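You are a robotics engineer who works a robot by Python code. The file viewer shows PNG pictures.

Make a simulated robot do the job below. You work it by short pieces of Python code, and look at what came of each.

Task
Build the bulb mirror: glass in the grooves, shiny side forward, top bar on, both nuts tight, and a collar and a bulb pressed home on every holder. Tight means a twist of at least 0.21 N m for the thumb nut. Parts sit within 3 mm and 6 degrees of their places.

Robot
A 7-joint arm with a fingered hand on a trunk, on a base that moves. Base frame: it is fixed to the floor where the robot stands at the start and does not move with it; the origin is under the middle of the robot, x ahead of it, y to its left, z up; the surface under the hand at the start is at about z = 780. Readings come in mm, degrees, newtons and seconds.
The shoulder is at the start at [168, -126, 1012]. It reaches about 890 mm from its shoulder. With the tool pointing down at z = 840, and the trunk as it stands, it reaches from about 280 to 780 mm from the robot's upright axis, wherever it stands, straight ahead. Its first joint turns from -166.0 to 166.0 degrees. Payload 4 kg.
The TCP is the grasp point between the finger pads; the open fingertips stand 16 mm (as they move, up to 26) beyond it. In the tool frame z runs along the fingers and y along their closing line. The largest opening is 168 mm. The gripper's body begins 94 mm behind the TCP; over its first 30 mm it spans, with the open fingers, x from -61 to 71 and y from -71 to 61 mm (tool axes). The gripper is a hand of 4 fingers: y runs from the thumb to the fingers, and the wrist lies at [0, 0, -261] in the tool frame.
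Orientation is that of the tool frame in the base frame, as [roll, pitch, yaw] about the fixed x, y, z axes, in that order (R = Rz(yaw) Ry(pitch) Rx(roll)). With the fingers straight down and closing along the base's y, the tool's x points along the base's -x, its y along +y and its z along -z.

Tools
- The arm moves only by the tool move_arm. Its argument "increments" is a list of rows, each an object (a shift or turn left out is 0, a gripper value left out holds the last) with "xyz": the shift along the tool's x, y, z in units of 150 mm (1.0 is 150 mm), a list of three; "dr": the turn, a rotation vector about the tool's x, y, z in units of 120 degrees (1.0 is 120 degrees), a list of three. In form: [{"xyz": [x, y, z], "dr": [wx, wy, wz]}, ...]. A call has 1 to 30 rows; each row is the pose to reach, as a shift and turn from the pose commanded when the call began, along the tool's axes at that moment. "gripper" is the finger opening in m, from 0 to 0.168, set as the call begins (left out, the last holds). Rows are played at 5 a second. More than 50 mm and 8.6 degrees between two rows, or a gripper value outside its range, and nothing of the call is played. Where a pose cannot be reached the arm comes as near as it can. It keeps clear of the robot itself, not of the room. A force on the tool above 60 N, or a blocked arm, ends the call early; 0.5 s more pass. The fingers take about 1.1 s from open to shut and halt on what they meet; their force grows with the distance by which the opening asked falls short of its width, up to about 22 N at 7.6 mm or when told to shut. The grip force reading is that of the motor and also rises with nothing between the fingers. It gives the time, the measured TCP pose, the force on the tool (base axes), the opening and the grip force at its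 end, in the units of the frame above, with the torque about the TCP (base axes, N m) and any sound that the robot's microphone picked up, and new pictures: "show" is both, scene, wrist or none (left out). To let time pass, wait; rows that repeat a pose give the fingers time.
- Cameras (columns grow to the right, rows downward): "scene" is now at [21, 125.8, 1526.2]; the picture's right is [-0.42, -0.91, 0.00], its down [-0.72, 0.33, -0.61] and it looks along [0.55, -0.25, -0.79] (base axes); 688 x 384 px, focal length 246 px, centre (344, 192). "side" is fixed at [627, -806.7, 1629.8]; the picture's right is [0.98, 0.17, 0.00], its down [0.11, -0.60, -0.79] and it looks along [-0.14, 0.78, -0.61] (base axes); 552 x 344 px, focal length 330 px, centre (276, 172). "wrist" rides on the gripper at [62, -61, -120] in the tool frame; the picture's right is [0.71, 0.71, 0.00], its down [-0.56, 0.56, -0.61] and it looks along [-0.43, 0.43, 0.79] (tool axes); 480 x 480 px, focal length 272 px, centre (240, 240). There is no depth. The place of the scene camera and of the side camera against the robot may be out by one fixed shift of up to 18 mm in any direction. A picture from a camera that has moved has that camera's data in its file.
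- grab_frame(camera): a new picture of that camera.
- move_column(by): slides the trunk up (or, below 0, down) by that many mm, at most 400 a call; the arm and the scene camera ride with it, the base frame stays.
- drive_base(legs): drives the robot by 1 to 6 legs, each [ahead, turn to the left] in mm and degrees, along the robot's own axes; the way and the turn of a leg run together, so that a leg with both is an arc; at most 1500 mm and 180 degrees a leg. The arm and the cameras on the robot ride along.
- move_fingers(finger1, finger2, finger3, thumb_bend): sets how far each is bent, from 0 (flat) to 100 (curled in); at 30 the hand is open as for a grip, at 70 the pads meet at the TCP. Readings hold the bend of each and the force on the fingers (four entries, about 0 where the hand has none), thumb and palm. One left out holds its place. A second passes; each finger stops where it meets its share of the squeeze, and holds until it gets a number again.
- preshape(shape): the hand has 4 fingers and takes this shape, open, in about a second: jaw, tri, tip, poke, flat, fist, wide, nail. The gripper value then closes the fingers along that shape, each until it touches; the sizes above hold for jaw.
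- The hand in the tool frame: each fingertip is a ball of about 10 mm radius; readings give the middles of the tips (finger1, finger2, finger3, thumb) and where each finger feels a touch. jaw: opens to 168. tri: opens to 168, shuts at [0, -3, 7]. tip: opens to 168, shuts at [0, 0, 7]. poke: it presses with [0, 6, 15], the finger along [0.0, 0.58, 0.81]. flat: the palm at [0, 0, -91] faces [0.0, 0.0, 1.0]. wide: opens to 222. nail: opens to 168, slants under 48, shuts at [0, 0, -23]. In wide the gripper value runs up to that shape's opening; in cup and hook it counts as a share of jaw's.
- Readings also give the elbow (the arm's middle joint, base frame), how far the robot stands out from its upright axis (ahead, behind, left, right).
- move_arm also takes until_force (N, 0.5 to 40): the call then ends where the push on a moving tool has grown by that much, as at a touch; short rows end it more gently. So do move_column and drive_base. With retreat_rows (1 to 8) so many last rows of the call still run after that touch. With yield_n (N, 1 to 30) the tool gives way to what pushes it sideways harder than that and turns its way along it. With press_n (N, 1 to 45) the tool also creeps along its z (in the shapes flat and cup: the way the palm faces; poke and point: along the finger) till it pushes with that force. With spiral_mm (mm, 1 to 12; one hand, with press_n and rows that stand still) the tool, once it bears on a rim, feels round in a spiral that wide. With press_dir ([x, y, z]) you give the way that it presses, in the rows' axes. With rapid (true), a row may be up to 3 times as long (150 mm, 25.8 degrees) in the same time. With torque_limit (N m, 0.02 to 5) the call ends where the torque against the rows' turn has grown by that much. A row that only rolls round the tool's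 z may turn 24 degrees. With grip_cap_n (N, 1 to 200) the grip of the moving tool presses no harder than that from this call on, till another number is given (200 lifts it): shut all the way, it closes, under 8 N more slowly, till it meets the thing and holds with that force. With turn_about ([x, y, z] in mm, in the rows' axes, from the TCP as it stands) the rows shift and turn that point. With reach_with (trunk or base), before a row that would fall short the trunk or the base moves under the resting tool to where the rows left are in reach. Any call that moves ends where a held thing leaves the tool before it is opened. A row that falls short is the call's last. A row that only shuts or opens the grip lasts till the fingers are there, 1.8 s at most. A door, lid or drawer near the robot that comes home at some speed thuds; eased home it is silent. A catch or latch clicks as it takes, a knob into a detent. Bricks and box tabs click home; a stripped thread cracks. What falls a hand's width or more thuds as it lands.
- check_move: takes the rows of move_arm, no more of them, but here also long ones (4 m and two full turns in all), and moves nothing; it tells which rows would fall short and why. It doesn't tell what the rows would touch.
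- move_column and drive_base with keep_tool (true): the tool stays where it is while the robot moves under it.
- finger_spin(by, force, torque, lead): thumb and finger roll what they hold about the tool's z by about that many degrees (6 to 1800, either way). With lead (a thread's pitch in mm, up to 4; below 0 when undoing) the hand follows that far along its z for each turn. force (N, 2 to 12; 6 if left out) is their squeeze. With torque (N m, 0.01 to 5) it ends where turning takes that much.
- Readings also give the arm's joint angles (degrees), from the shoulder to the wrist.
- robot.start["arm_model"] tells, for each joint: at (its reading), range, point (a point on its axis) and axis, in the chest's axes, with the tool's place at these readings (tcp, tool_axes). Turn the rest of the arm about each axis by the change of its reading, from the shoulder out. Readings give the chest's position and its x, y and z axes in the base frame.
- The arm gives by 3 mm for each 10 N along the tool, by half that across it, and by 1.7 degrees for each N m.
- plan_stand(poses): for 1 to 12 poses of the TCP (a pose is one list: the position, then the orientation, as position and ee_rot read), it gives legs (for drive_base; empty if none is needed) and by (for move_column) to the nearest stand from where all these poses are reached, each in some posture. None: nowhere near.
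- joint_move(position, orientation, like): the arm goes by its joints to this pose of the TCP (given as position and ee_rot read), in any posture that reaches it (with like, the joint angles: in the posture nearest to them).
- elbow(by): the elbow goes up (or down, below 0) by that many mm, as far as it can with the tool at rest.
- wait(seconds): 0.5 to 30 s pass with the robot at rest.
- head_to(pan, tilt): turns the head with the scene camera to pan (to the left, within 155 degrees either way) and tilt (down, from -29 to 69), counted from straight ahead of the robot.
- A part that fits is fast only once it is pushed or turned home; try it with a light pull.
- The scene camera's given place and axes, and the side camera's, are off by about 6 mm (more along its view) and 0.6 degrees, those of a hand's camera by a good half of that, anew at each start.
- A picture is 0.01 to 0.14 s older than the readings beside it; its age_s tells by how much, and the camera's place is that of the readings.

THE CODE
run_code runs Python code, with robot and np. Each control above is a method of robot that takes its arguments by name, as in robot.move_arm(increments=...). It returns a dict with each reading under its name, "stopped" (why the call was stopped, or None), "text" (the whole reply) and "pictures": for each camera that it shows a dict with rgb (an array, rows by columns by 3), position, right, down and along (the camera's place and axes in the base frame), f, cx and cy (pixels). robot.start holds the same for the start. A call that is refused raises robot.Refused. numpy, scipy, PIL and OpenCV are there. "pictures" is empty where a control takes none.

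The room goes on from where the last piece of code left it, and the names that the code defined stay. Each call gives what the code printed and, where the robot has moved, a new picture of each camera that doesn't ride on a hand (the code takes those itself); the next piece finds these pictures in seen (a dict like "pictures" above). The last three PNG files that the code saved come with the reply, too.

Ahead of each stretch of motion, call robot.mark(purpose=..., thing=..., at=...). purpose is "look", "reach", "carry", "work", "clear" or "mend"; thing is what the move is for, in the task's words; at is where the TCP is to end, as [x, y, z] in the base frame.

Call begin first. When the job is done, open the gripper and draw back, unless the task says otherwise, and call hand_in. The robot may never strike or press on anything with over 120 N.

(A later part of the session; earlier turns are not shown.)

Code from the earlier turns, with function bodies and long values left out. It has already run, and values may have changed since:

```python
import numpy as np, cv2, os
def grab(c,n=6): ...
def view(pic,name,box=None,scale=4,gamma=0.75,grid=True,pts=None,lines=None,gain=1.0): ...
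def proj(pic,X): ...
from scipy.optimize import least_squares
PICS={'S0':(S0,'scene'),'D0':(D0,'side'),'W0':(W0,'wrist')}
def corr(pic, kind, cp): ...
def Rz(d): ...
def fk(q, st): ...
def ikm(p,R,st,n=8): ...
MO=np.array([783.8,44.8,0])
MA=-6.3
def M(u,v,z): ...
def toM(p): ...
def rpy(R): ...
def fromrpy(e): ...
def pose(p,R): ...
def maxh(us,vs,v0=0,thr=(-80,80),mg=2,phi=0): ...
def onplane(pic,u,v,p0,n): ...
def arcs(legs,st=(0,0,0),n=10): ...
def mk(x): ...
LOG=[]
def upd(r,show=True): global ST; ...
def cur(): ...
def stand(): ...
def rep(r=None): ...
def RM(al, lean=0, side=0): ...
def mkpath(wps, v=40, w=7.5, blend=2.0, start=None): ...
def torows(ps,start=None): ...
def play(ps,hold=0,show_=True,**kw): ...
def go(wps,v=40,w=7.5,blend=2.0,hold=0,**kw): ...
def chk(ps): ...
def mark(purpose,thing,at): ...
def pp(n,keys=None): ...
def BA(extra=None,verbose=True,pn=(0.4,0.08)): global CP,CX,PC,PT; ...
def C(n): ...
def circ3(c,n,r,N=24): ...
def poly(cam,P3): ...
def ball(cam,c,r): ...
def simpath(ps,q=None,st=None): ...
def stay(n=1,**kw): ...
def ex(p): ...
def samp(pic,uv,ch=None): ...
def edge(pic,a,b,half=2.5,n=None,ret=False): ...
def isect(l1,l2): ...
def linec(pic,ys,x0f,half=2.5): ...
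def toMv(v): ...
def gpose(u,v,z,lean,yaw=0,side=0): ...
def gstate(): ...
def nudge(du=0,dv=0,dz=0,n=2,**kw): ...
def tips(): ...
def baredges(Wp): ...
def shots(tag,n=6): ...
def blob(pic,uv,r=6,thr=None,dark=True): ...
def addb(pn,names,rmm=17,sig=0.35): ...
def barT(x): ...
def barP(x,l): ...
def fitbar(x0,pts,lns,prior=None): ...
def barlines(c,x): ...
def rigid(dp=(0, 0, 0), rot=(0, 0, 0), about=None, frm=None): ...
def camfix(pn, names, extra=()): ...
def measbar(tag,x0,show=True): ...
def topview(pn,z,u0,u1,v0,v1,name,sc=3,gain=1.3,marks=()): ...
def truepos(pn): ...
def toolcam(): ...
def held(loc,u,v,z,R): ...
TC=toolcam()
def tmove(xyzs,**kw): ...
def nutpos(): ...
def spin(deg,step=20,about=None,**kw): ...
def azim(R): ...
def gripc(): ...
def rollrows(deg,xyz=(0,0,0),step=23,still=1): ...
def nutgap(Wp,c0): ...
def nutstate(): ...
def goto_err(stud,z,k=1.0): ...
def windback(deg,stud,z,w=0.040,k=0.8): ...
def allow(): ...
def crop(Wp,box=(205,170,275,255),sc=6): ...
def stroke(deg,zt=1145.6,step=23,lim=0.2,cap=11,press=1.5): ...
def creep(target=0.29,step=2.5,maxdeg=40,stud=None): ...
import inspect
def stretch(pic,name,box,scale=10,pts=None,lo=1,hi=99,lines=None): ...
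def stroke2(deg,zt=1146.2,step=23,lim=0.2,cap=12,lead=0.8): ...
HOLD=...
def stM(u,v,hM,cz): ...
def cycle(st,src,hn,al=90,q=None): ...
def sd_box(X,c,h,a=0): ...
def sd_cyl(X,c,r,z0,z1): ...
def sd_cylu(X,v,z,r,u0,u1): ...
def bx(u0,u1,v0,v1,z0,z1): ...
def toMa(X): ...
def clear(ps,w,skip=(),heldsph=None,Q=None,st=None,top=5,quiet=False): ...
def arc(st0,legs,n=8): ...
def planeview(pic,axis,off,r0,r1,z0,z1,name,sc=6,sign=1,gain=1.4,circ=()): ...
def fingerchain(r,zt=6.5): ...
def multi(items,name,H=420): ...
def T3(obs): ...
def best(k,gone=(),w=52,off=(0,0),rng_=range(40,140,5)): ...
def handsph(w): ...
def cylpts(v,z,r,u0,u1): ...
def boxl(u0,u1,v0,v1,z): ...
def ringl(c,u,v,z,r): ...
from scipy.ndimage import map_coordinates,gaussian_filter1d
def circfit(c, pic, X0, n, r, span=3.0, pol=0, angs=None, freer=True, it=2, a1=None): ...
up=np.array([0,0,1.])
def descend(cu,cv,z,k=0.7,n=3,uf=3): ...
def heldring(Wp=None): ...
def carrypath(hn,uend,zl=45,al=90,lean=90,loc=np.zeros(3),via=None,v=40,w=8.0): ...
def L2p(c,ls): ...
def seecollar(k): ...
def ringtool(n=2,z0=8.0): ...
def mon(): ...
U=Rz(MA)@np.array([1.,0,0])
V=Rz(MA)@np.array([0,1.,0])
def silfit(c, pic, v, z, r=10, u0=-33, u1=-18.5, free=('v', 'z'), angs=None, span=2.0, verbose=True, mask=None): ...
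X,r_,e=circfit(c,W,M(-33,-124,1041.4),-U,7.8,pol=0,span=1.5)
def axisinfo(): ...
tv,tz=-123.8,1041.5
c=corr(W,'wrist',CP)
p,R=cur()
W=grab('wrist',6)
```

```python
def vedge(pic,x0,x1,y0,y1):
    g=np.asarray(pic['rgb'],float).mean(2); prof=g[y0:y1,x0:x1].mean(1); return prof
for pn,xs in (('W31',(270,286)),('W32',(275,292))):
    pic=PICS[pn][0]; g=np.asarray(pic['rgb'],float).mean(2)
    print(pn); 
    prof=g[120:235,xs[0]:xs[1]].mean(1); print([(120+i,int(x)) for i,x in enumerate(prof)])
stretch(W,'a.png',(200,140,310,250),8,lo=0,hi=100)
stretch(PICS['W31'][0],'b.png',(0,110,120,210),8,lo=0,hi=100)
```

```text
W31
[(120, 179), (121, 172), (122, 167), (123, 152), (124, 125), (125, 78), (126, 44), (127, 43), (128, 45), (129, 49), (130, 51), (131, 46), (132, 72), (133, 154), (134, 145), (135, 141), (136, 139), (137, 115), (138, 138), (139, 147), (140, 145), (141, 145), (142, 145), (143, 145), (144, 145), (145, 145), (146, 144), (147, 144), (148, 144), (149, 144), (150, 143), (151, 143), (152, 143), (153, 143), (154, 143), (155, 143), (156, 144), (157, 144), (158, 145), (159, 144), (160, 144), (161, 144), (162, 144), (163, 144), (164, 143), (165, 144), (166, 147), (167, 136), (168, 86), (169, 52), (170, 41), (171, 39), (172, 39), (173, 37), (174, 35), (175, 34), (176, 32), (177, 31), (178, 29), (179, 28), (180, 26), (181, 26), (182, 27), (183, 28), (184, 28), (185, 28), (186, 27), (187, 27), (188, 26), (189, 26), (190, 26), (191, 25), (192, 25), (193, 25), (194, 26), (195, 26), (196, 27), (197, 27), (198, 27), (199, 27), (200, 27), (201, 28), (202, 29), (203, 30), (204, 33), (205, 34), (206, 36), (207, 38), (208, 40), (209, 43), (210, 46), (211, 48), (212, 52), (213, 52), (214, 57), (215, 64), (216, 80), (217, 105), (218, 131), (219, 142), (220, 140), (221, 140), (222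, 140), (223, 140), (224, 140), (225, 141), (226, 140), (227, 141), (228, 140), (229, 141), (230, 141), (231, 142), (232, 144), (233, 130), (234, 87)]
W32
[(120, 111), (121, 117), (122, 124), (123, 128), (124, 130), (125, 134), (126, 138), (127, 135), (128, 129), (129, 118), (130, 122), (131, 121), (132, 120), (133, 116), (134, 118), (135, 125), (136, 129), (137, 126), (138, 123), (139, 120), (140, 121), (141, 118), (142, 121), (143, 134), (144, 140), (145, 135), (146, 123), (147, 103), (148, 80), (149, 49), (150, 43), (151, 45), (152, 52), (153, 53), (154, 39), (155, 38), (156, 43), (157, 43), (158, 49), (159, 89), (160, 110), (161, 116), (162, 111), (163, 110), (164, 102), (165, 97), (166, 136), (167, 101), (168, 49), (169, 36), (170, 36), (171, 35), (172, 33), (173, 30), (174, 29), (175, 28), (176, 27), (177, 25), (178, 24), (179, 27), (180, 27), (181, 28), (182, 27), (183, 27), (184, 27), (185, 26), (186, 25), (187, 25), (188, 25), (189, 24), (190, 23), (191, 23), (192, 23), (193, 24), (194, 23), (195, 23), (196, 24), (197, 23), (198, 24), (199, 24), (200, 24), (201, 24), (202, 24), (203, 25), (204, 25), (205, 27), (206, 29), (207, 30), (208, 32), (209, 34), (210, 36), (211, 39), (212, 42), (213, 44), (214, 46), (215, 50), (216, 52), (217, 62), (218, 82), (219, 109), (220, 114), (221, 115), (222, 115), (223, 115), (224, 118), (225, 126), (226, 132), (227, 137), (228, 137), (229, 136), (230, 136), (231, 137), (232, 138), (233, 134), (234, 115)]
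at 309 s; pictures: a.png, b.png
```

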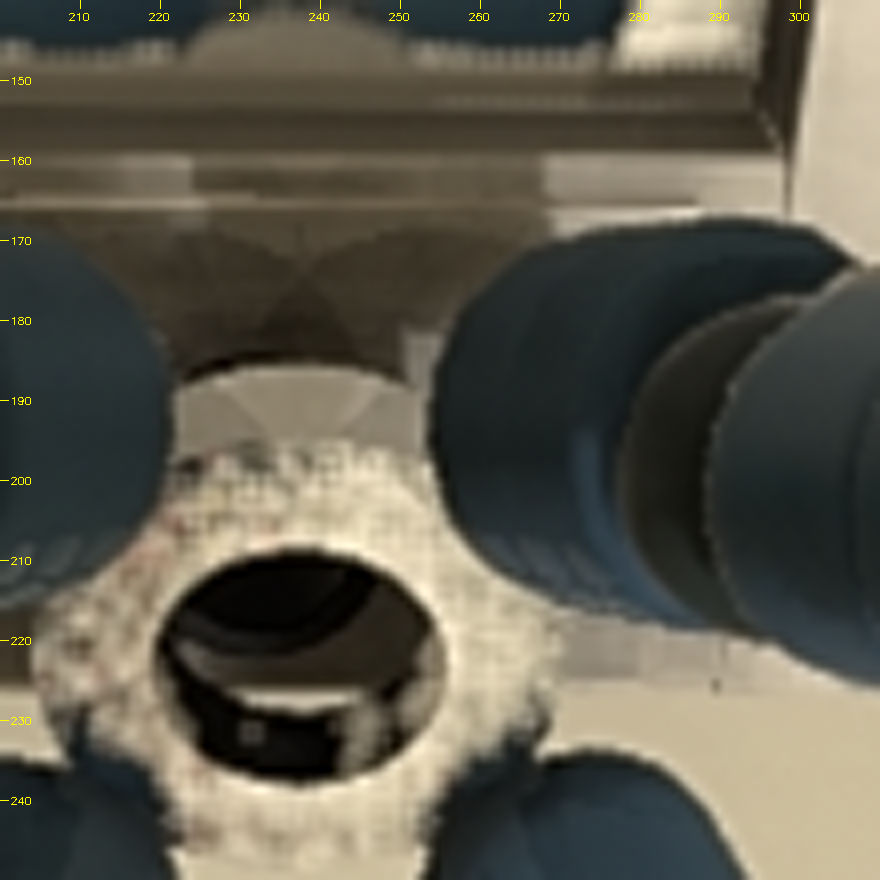

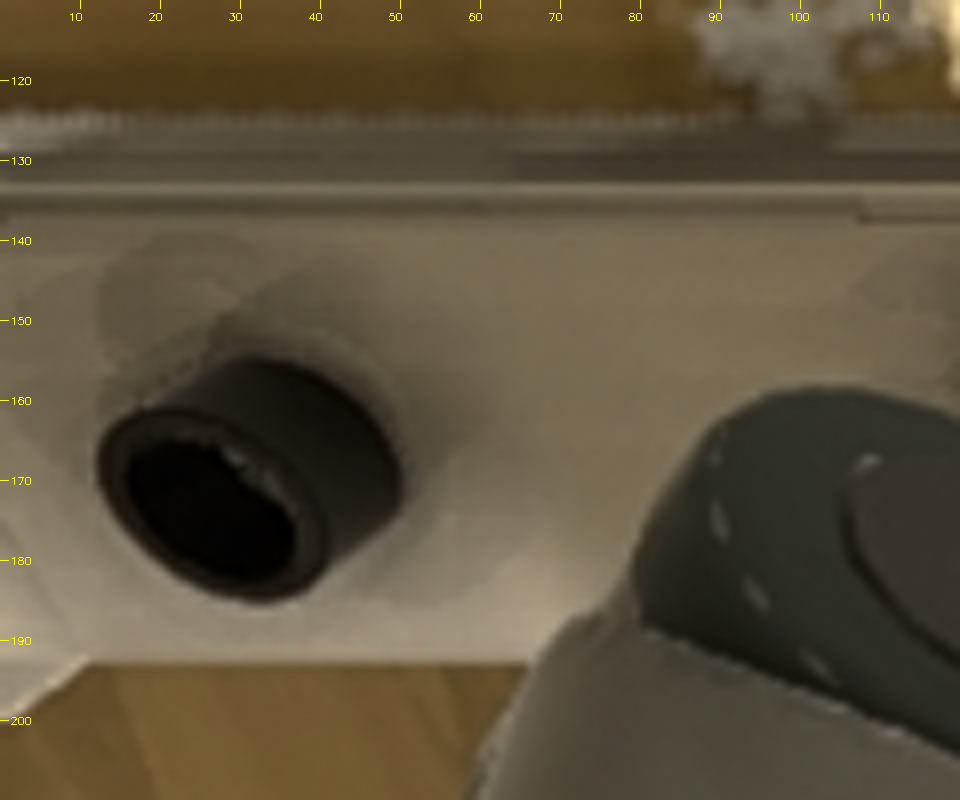

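```python
TCR=np.stack([TC['right'],TC['down'],TC['along']],1)
def eff(c):
    Rc=np.stack([c['right'],c['down'],c['along']],1); R=Rc@TCR.T; return c['position']-R@TC['position'],R
pe,Re=eff(c); print(toM(pe),toMv(pe-cur()[0]))
X,r_,e=circfit(c,W,M(-32.5,-123.8,1041.5),-U,10,pol=1,span=1.5,angs=range(130,231,4),freer=False); print(toM(X),e)
def insert(dv,dz,uend,uf=2.5,step=3.0,pre=2,**kw):
    p,R=cur(); u0=toM(p)[0]; d=V*dv+up*dz; n=int(np.ceil((uend-u0-1.5*pre)/step))
    ps=[(p+d*(i+1)/pre+U*1.5*(i+1),R) for i in range(pre)]+[(p+d+U*(1.5*pre+(uend-u0-1.5*pre)*(i+1)/n),R) for i in range(n)]
    return play(ps,until_force=uf,**kw)
insert(-1.7,-3.2,-34)
print(axisinfo()); W=mon(); c=corr(W,'wrist',CP); print(toM(eff(c)[0]))
view(W,'w2.png',box=(170,150,310,290),scale=6,gain=1.1,lines=L2p(c,cylpts(tv,tz,10,-32.5,-18.5)))
```

```text
[ -57.2 -121.7 1044.8] [1.  1.2 2.1]
[ -32.5 -123.9 1041. ] 0.07865162873591869
t 310.4 M [ -50.  -125.3 1041.1] rpy [89.6, -44.7, 84.1] F [-2.2, -1.2, 1.1] T [0.01, -0.02, 0.01] w 34.8 gf 3.1 stop stopped in row 6: the force on the tool changed by as much as was asked; the commanded pose now lies on the row's line, as far along as the tool got
   q [-3.8, 1.7, 7.5, 122.5, -10.5, -39.9, 38.0] chest [-65.2, 69.1, 940.5] ff [2.6, 2.8, 2.4, 0.0, 2.6, 0.1]
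   extra {'touch': [[18.0, 0.1, 7.2], [-0.4, 19.3, 9.7], [-19.0, 0.3, 8.4], [-0.1, -18.6, 6.7]], "joints allow a turn about the tool's z of": [140.0, -220.0], 'stopped in row 6': "the force on the tool changed by as much as was asked; the commanded pose now lies on the row's line, as far along as the tool got"}
TCP [ -50.  -125.3 1041.1] front [ -32.5 -125.3 1041.2] yaw 0.12 pitch 0.28
310.4 [-1.69  1.55  8.  ] 10.34 [-2.26  2.12  9.16] [-0.06 -0.06  4.69] [2.6, 2.8, 2.4, 0.0, 2.6, 0.1] [[18.0, 0.1, 7.2], [-0.4, 19.3, 9.7], [-19.0, 0.3, 8.4], [-0.1, -18.6, 6.7]] 34.8
[ -50.6 -123.1 1040.7]
at 310 s; pictures: scene, side, w2.png
```

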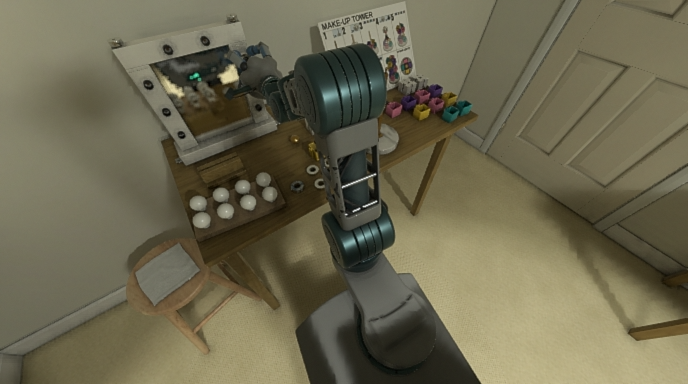

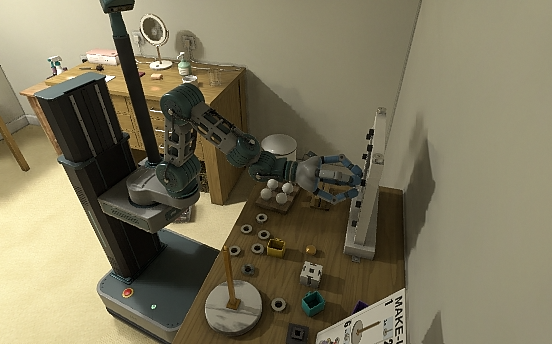

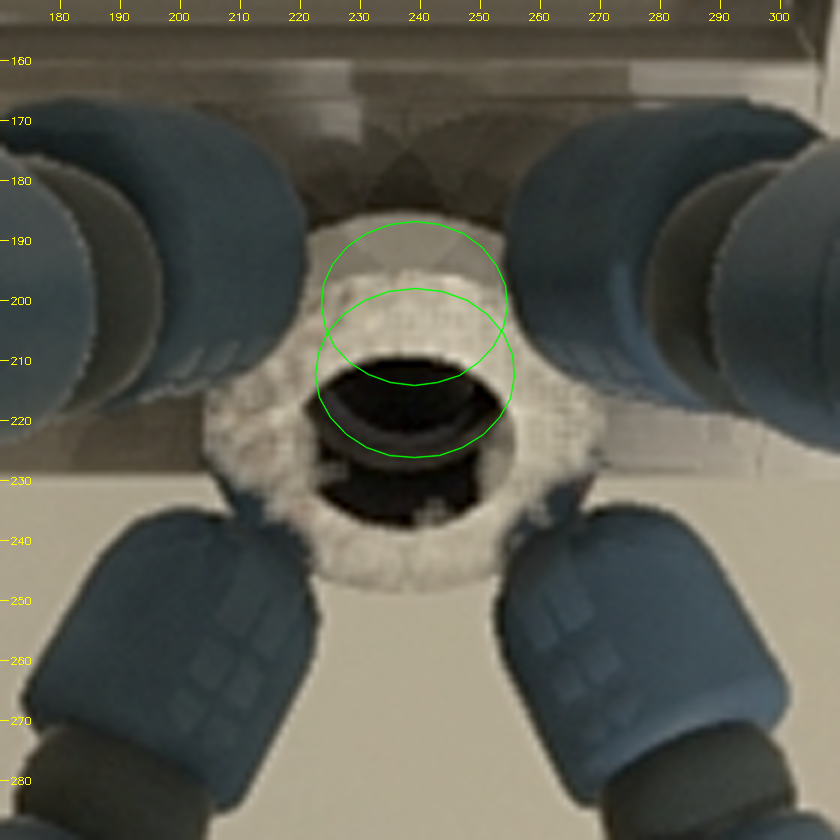

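```python
W=grab('wrist',8); T=heldring(W)
def toolring(x,y,z,r,T=TC): 
    ring=[proj(T,np.array([x+r*np.cos(a),y+r*np.sin(a),z])) for a in np.linspace(0,2*np.pi,49)]; return list(zip(ring[:-1],ring[1:]))
stretch(W,'a.png',(214,200,262,244),18,lo=0,hi=55)
stretch(W,'b.png',(214,200,262,244),18,lo=0,hi=55,lines=toolring(-1,1,6.5,10.4)+toolring(-1,1,16.5,10.4))
```

```text
at 310 s; pictures: a.png, b.png
```

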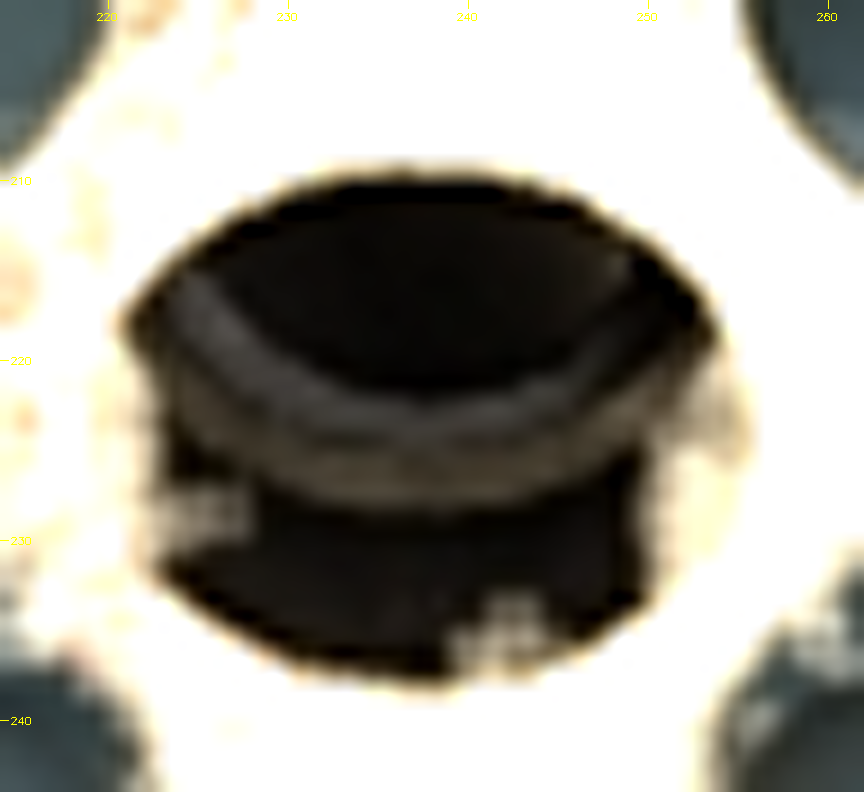

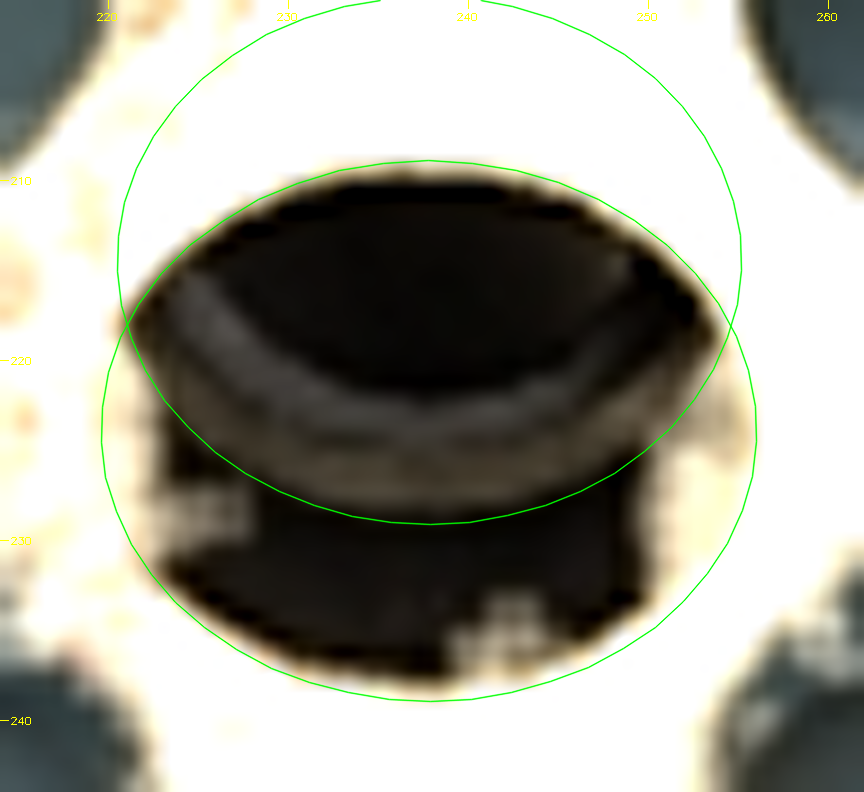

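```python
mark('work','collar',M(-35,*HOLD['R1']))
p,R=cur()
play([(p+V*2.2*f,R) for f in (0.3,0.6,0.85,1,1,1)],press_n=2.0)
print(axisinfo()); W=mon(); W=grab('wrist',4)
stretch(W,'a.png',(200,180,276,256),11,lo=0,hi=90)
```

```text
t 311.7 M [ -48.7 -122.9 1039.6] rpy [89.6, -44.7, 84.0] F [0.5, 0.5, -0.2] T [0.04, -0.03, 0.04] w 34.8 gf 3.0 stop None
   q [-4.2, 1.8, 8.0, 122.1, -10.1, -39.8, 38.3] chest [-65.0, 69.0, 940.5] ff [2.2, 2.5, 2.4, 0.0, 2.3, 0.0]
   extra {'mean force': [0.29, -0.19, -0.02], 'touch': [[17.5, 0.0, 8.5], [0.7, 19.5, 9.3], [-19.4, -0.4, 7.7], [-0.5, -18.0, 8.6]], "joints allow a turn about the tool's z of": [140.0, -220.0]}
TCP [ -48.7 -122.9 1039.6] front [ -31.2 -122.9 1039.7] yaw 0.02 pitch 0.28
311.7 [-1.59  1.29  8.  ] 10.43 [-1.57  1.27  7.97] [-0.14 -0.14  5.05] [2.2, 2.5, 2.4, 0.0, 2.3, 0.0] [[17.5, 0.0, 8.5], [0.7, 19.5, 9.3], [-19.4, -0.4, 7.7], [-0.5, -18.0, 8.6]] 34.8
at 312 s; pictures: scene, side, a.png
```

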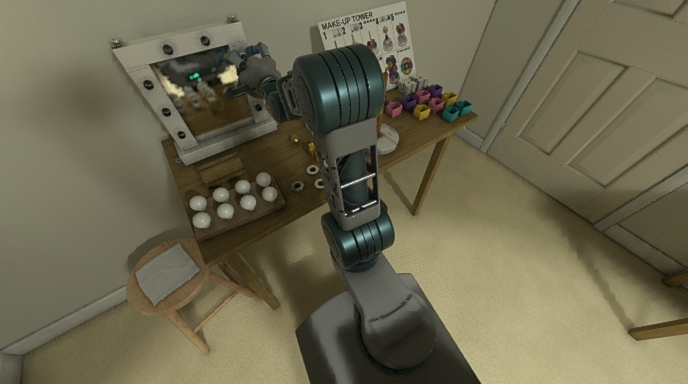

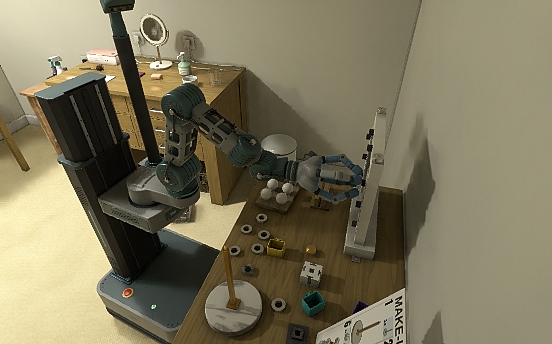

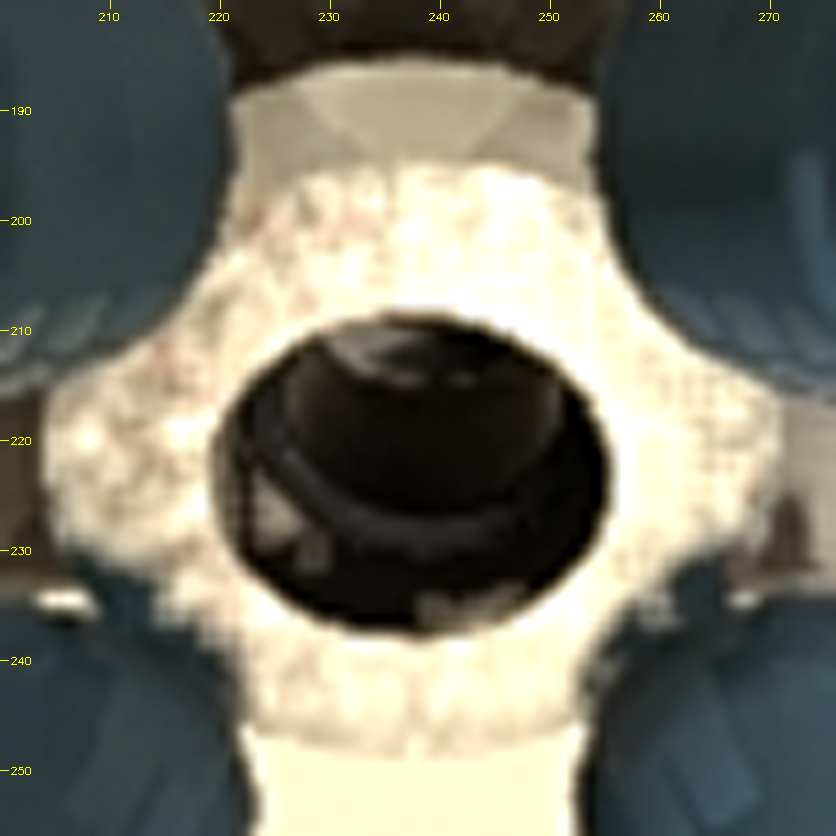

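```python
insert(0,0,-32,uf=4,pre=1)
print(axisinfo()); W=mon(); W=grab('wrist',4)
stretch(W,'a.png',(200,180,276,256),11,lo=0,hi=90)
```

```text
t 313.7 M [ -37.7 -123.8 1041.1] rpy [89.6, -44.7, 84.0] F [-2.1, -0.4, -0.9] T [0.01, -0.01, -0.02] w 35.2 gf 2.9 stop stopped in row 7: the force on the tool changed by as much as was asked; the commanded pose now lies on the row's line, as far along as the tool got
   q [-4.5, 2.0, 10.0, 119.1, -9.7, -39.0, 38.7] chest [-65.2, 69.1, 940.5] ff [2.4, 3.5, 3.1, 0.0, 2.5, 0.0]
   extra {'touch': [[17.7, -0.1, 8.6], [0.4, 18.1, 8.4], [-19.1, -0.4, 8.8], [-0.3, -18.1, 8.2]], "joints allow a turn about the tool's z of": [140.0, -220.0], 'stopped in row 7': "the force on the tool changed by as much as was asked; the commanded pose now lies on the row's line, as far along as the tool got"}
TCP [ -37.7 -123.8 1041.1] front [ -20.2 -123.8 1041.2] yaw 0.02 pitch 0.28
313.7 [-2.3   1.05  8.  ] 11.34 [ 2.84 -3.96 -2.35] [-0.6  -0.61  4.57] [2.4, 3.5, 3.1, 0.0, 2.5, 0.0] [[17.7, -0.1, 8.6], [0.4, 18.1, 8.4], [-19.1, -0.4, 8.8], [-0.3, -18.1, 8.2]] 35.2
at 314 s; pictures: scene, side, a.png
```

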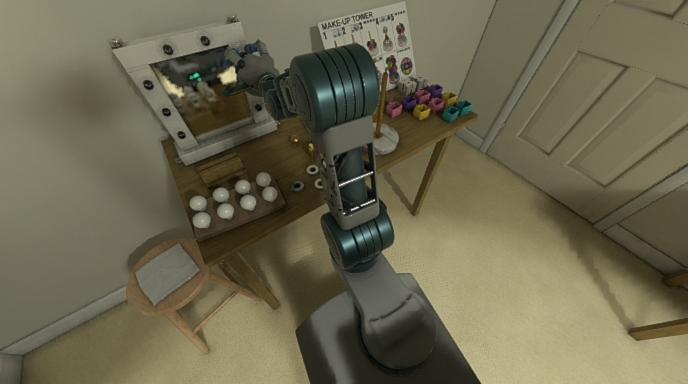

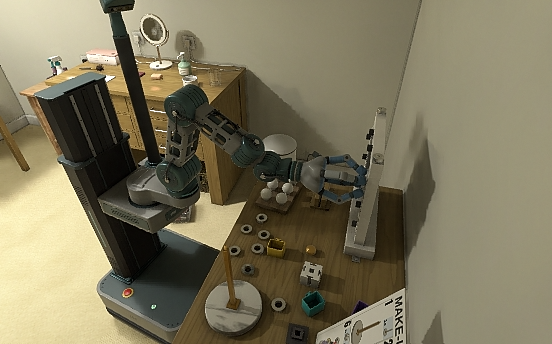

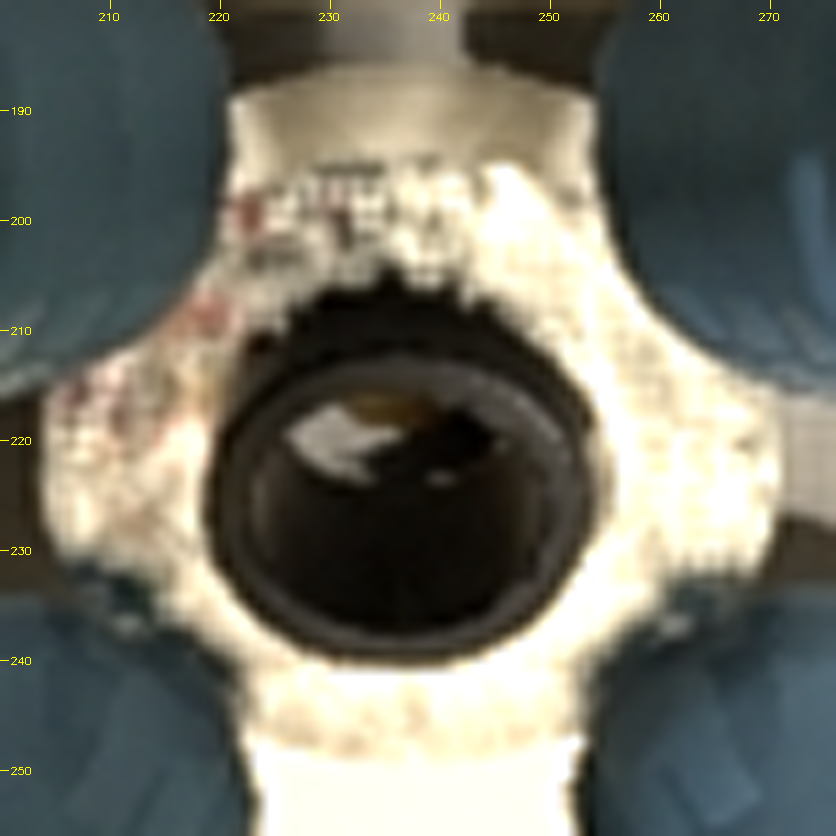

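```python
r=stay(6,grip_cap_n=10,press_n=15)
print(axisinfo()); print(r['text'].split('\n')[-3:]); W=grab('wrist',4)
stretch(W,'a.png',(200,180,276,256),11,lo=0,hi=90)
```

```text
t 315.0 M [ -37.3 -122.9 1041.4] rpy [89.6, -44.8, 83.9] F [-15.1, 1.4, -0.2] T [0.02, 0.0, 0.07] w 34.6 gf 10.0 stop None
   q [-4.4, 1.9, 10.4, 118.6, -9.9, -38.7, 38.6] chest [-67.0, 69.1, 940.8] ff [11.5, 11.4, 9.3, 0.0, 12.5, 0.0]
   extra {'mean force': [-10.99, 1.08, -0.97], 'touch': [[18.7, 0.1, 9.4], [-1.2, 19.3, 7.2], [-19.1, 0.0, 6.2], [-0.1, -20.4, 9.7]], "joints allow a turn about the tool's z of": [140.0, -220.0]}
TCP [ -37.3 -122.9 1041.4] front [ -19.8 -123.  1041.5] yaw -0.08 pitch 0.28
['chest position: [-67.0, 69.1, 940.8]', 'chest axes: [[0.9601, -0.2795, 0.0014], [0.2795, 0.9601, 0.0002], [-0.0014, 0.0002, 1.0]]', 'head pan, tilt: [-24.6, 52.5]']
at 315 s; pictures: scene, side, a.png
```

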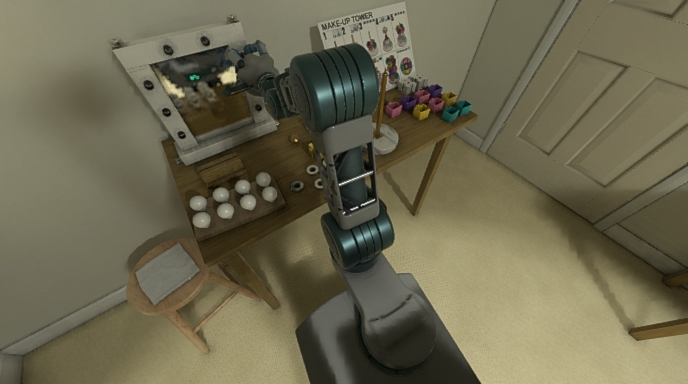

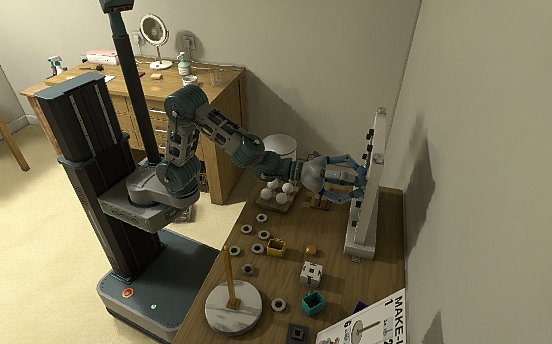

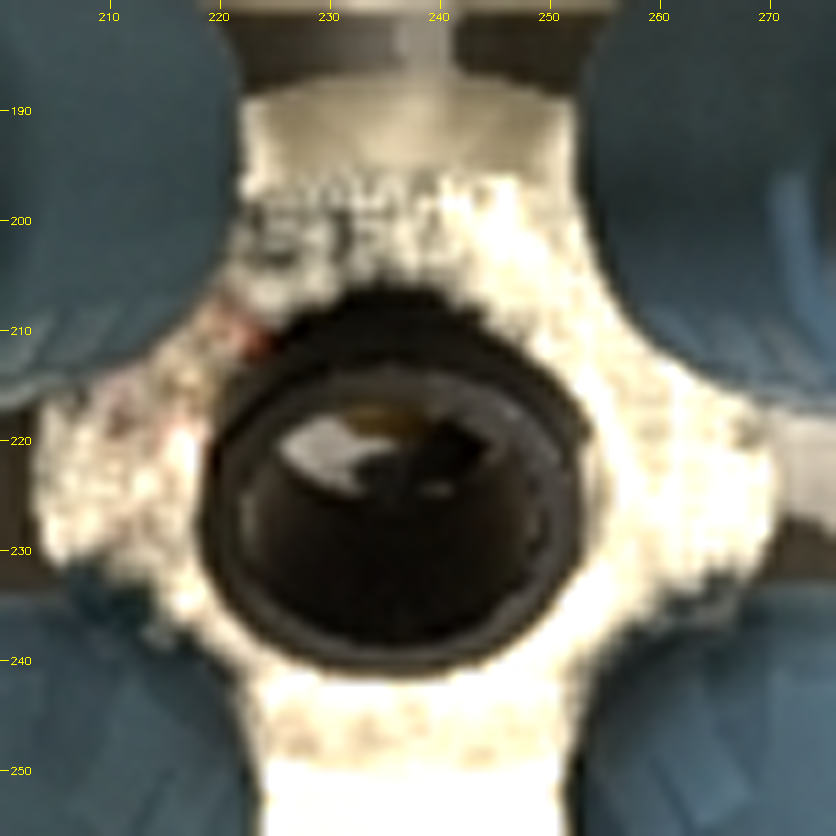

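```python
tmove([[0,0,-3],[0,0,-6],[0,0,-8.5],[0,0,-8.5],[0,0,-8.5]])
print(axisinfo()); W=grab('wrist',4)
stretch(W,'a.png',(200,180,276,256),11,lo=0,hi=90)
```

```text
t 316.5 M [ -39.4 -123.3 1040.7] rpy [89.6, -44.7, 83.9] F [0.1, -0.1, -0.5] T [0.02, -0.01, -0.02] w 33.7 gf 10.1 stop None
   q [-4.5, 2.0, 9.5, 119.7, -9.7, -39.1, 38.6] chest [-65.8, 68.9, 940.4] ff [7.6, 8.5, 7.4, 0.0, 8.7, 0.0]
   extra {'mean force': [0.06, -0.02, 0.23], 'touch': [[18.2, -0.3, 7.6], [0.1, 18.4, 7.3], [-19.1, 0.9, 8.1], [-0.2, -17.7, 8.0]], "joints allow a turn about the tool's z of": [140.0, -220.0]}
TCP [ -39.4 -123.3 1040.7] front [ -21.9 -123.3 1040.8] yaw -0.08 pitch 0.28
at 316 s; pictures: scene, side, a.png
```

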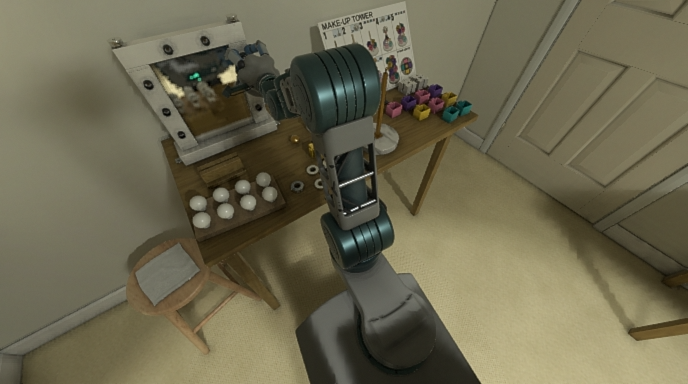

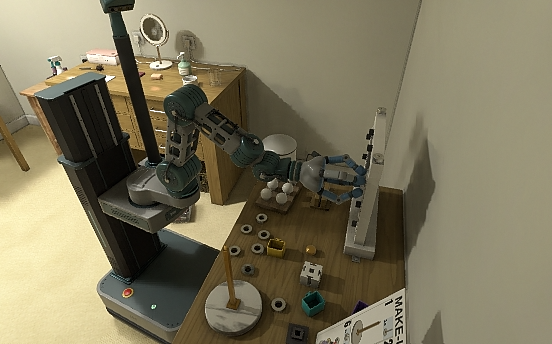

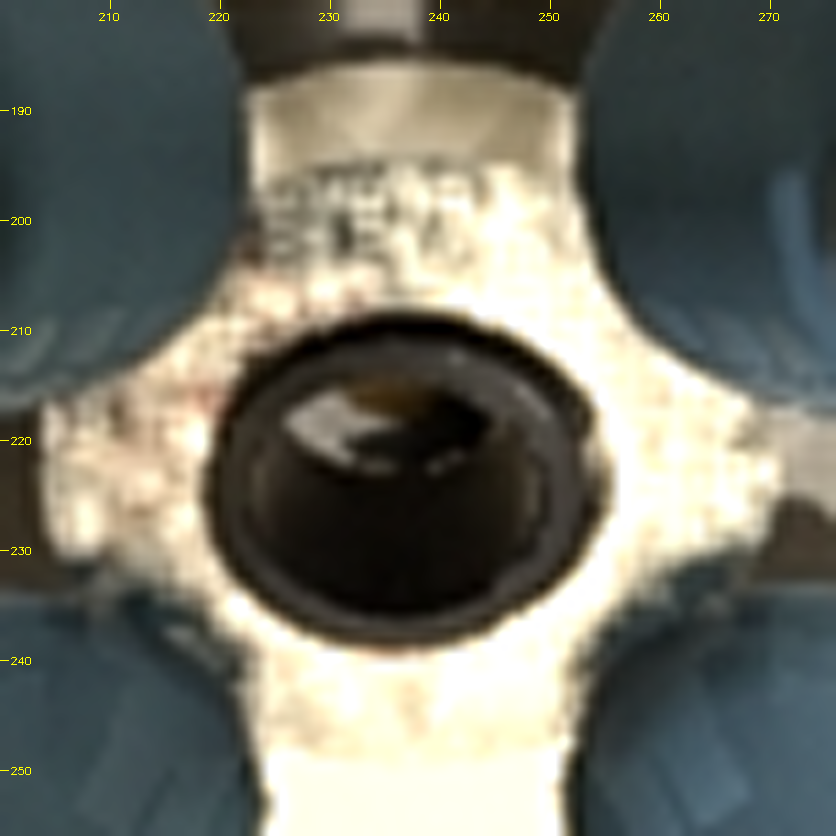

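```python
r=stay(8,grip_cap_n=20,press_n=28)
print(axisinfo()); W=grab('wrist',4)
stretch(W,'a.png',(200,180,276,256),11,lo=0,hi=90)
```

```text
t 318.2 M [ -36.2 -122.3 1042.2] rpy [89.7, -44.7, 84.1] F [-27.5, 3.8, -2.0] T [-0.03, -0.06, 0.08] w 35.0 gf 20.0 stop None
   q [-4.5, 1.9, 10.8, 118.3, -9.8, -38.8, 38.6] chest [-66.6, 69.6, 940.3] ff [27.7, 22.0, 22.5, 0.0, 22.3, 0.0]
   extra {'mean force': [-20.26, 2.82, -1.46], 'touch': [[18.8, 0.1, 8.5], [-0.1, 17.8, 6.9], [-18.3, 0.5, 7.7], [-0.5, -20.0, 7.3]], "joints allow a turn about the tool's z of": [140.0, -220.0]}
TCP [ -36.2 -122.3 1042.2] front [ -18.7 -122.3 1042.3] yaw 0.19 pitch 0.21
at 318 s; pictures: scene, side, a.png
```

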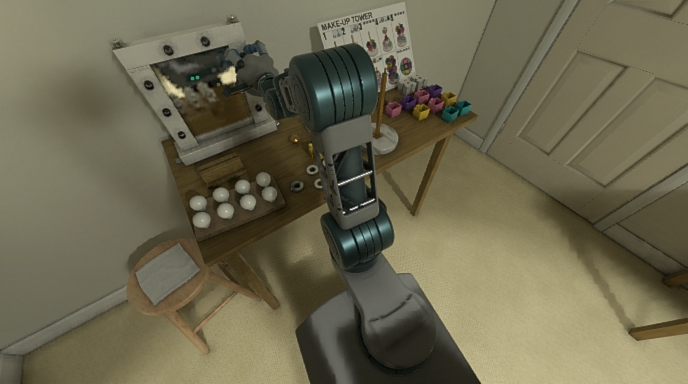

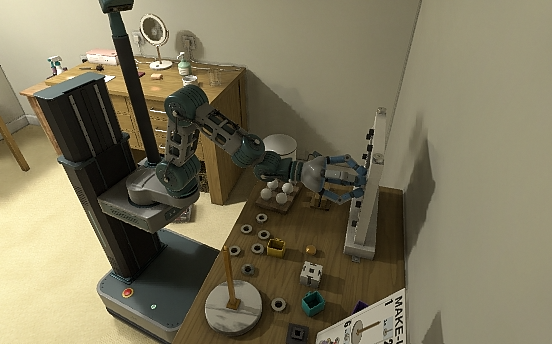

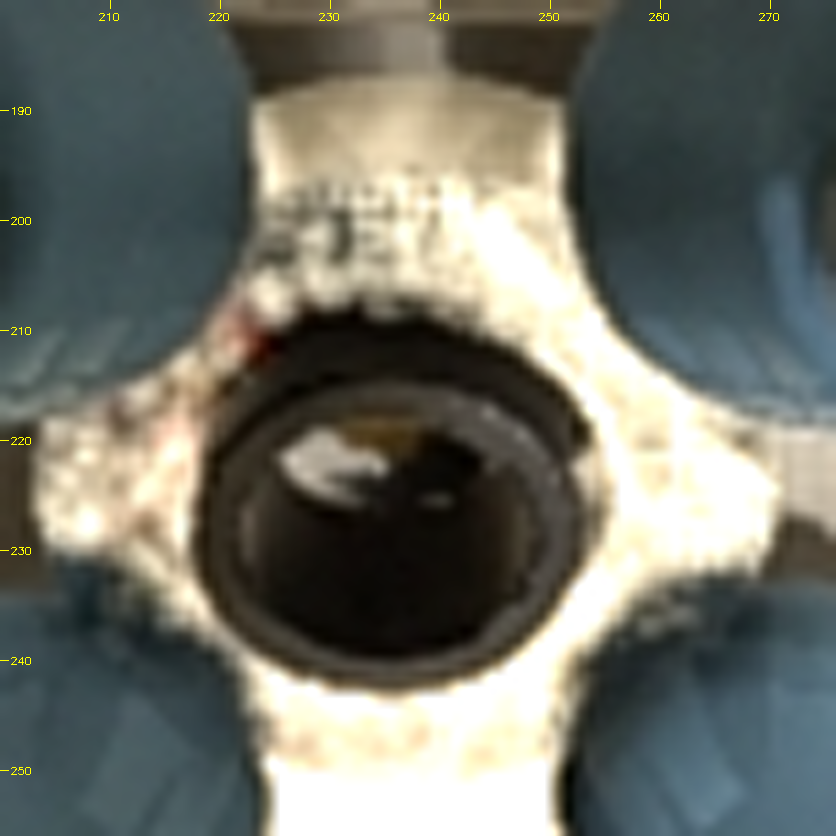

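```python
print([ (l.get('clock'),l.get('heard')) for l in LOG[-6:]])
tmove([[0,0,-4],[0,0,-8],[0,0,-11.5],[0,0,-14],[0,0,-14],[0,0,-14]],grip_cap_n=10)
print(axisinfo()); W=grab('wrist',4)
stretch(W,'a.png',(200,180,276,256),11,lo=0,hi=90)
```

```text
[(310.4, None), (311.7, None), (313.7, None), (315.0, None), (316.5, None), (318.2, None)]
t 319.5 M [ -38.9 -122.5 1041.8] rpy [89.6, -44.7, 84.1] F [-0.9, -0.7, -0.5] T [0.01, -0.01, -0.02] w 34.5 gf 10.4 stop None
   q [-4.6, 2.0, 9.7, 119.4, -9.6, -39.0, 38.7] chest [-65.3, 69.7, 940.2] ff [8.6, 8.3, 7.8, 0.0, 8.2, 0.0]
   extra {'mean force': [-0.87, -0.69, -0.11], 'touch': [[18.5, -0.1, 8.7], [0.4, 17.7, 8.7], [-19.4, 0.0, 9.1], [-0.2, -17.9, 8.3]], "joints allow a turn about the tool's z of": [140.0, -220.0]}
TCP [ -38.9 -122.5 1041.8] front [ -21.4 -122.5 1041.9] yaw 0.12 pitch 0.28
at 320 s; pictures: scene, side, a.png
```

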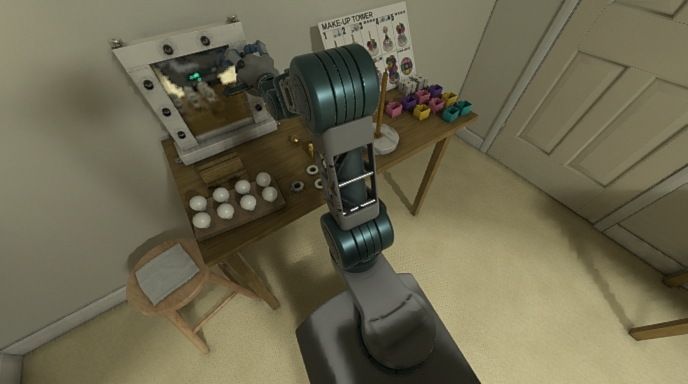

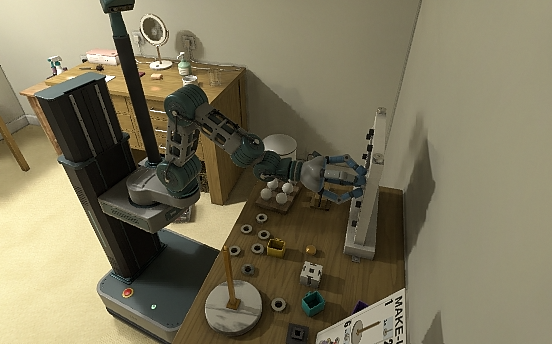

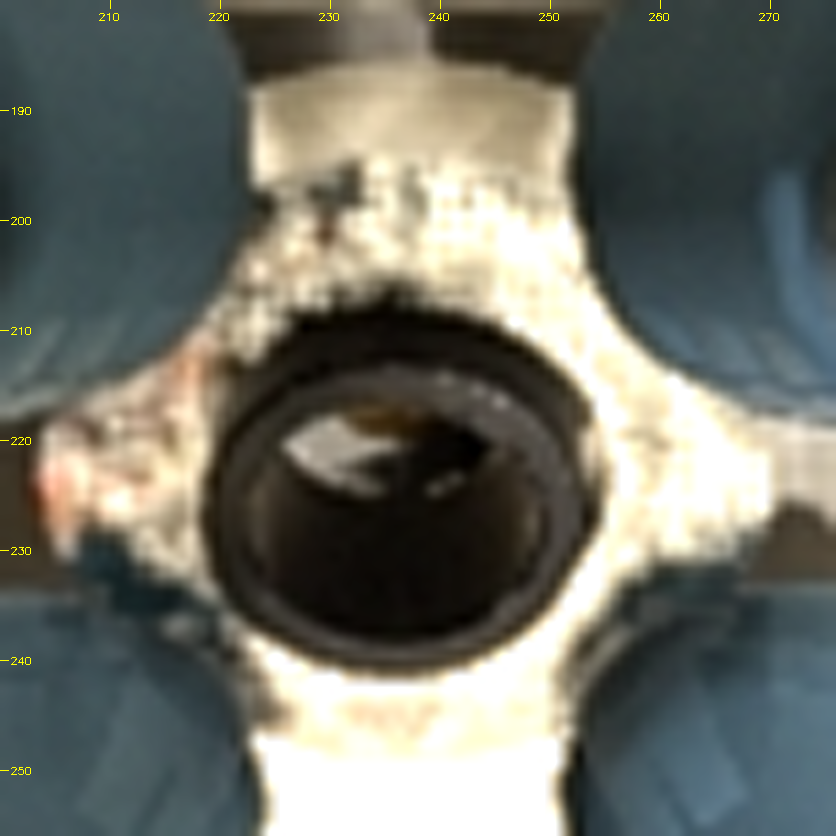

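```python
tmove([[0,0,-1.3],[0,0,-2.5],[0,0,-2.5],[0,0,-2.5],[0,0,-2.5]])
print(axisinfo()); W=grab('wrist',4)
stretch(W,'a.png',(200,180,276,256),11,lo=0,hi=90)
```

```text
t 320.6 M [ -41.9 -122.6 1041.5] rpy [89.7, -44.7, 84.1] F [-1.0, 0.1, -0.1] T [-0.01, 0.0, -0.01] w 34.4 gf 9.3 stop None
   q [-4.5, 2.0, 9.0, 120.2, -9.8, -39.1, 38.6] chest [-65.4, 69.8, 940.2] ff [8.7, 7.8, 7.3, 0.1, 8.4, 0.0]
   extra {'mean force': [0.27, -0.31, -0.31], 'touch': [[18.3, 0.0, 8.3], [-0.2, 18.3, 8.6], [-19.3, 0.2, 9.0], [0.2, -17.7, 8.5]], "joints allow a turn about the tool's z of": [140.0, -220.0]}
TCP [ -41.9 -122.6 1041.5] front [ -24.4 -122.6 1041.6] yaw 0.19 pitch 0.21
at 321 s; pictures: scene, side, a.png
```

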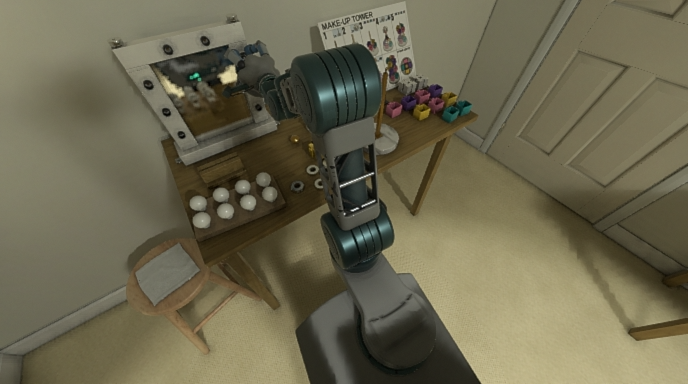

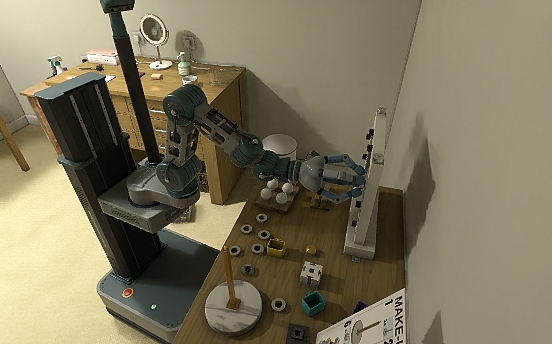

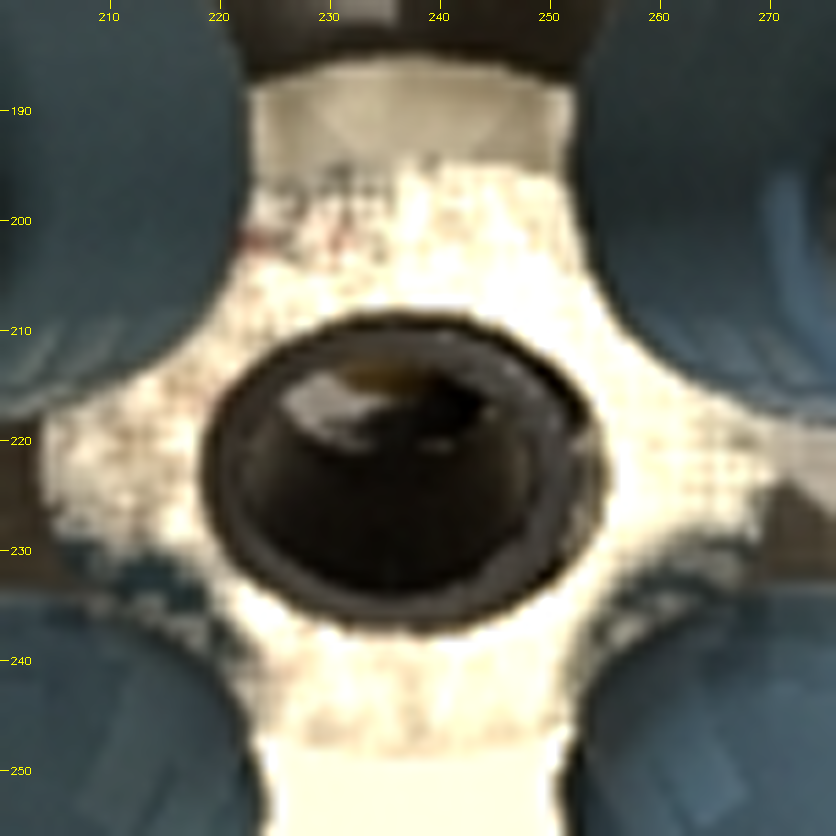

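```python
p,R=cur()
play([(p+U*d+up*(-0.4),R) for d in (2,4,6,8)],until_force=5)
print(axisinfo())
mark('clear','collar',M(-100,*HOLD['R1']))
stay(2,gripper=0.050)
print(axisinfo()); W=grab('wrist',4)
stretch(W,'a.png',(190,165,286,261),9,lo=0,hi=95)
```

```text
t 322.0 M [ -38.7 -122.5 1039.4] rpy [89.6, -44.8, 84.0] F [-2.7, 0.6, -0.1] T [-0.01, 0.0, -0.01] w 35.0 gf 9.8 stop stopped in row 4: the force on the tool changed by as much as was asked; the commanded pose now lies on the row's line, as far along as the tool got
   q [-4.7, 2.1, 9.9, 119.4, -9.6, -39.1, 38.7] chest [-65.5, 69.8, 940.2] ff [8.3, 8.5, 7.8, 0.0, 8.0, 0.1]
   extra {'touch': [[17.6, -0.8, 8.4], [-0.2, 18.0, 8.4], [-19.3, -0.3, 9.5], [0.2, -18.0, 8.8]], "joints allow a turn about the tool's z of": [140.0, -220.0], 'stopped in row 4': "the force on the tool changed by as much as was asked; the commanded pose now lies on the row's line, as far along as the tool got"}
TCP [ -38.7 -122.5 1039.4] front [ -21.2 -122.5 1039.5] yaw 0.02 pitch 0.28
t 323.4 M [ -38.1 -122.9 1039.3] rpy [89.6, -44.7, 84.1] F [-0.5, 0.6, 0.5] T [0.01, 0.01, -0.02] w 49.2 gf 0.1 stop None
   q [-4.6, 2.0, 10.0, 119.2, -9.7, -39.0, 38.6] chest [-65.4, 69.8, 940.2] ff [0.1, 0.0, 0.3, 0.0, 0.5, 0.0]
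   extra {'mean force': [-1.17, 0.32, -0.06], 'touch': [None, None, [-36.1, -4.6, 17.7], [-4.7, -36.6, 17.9]], "joints allow a turn about the tool's z of": [140.0, -220.0]}
TCP [ -38.1 -122.9 1039.3] front [ -20.6 -122.9 1039.4] yaw 0.12 pitch 0.28
at 323 s; pictures: scene, side, a.png
```

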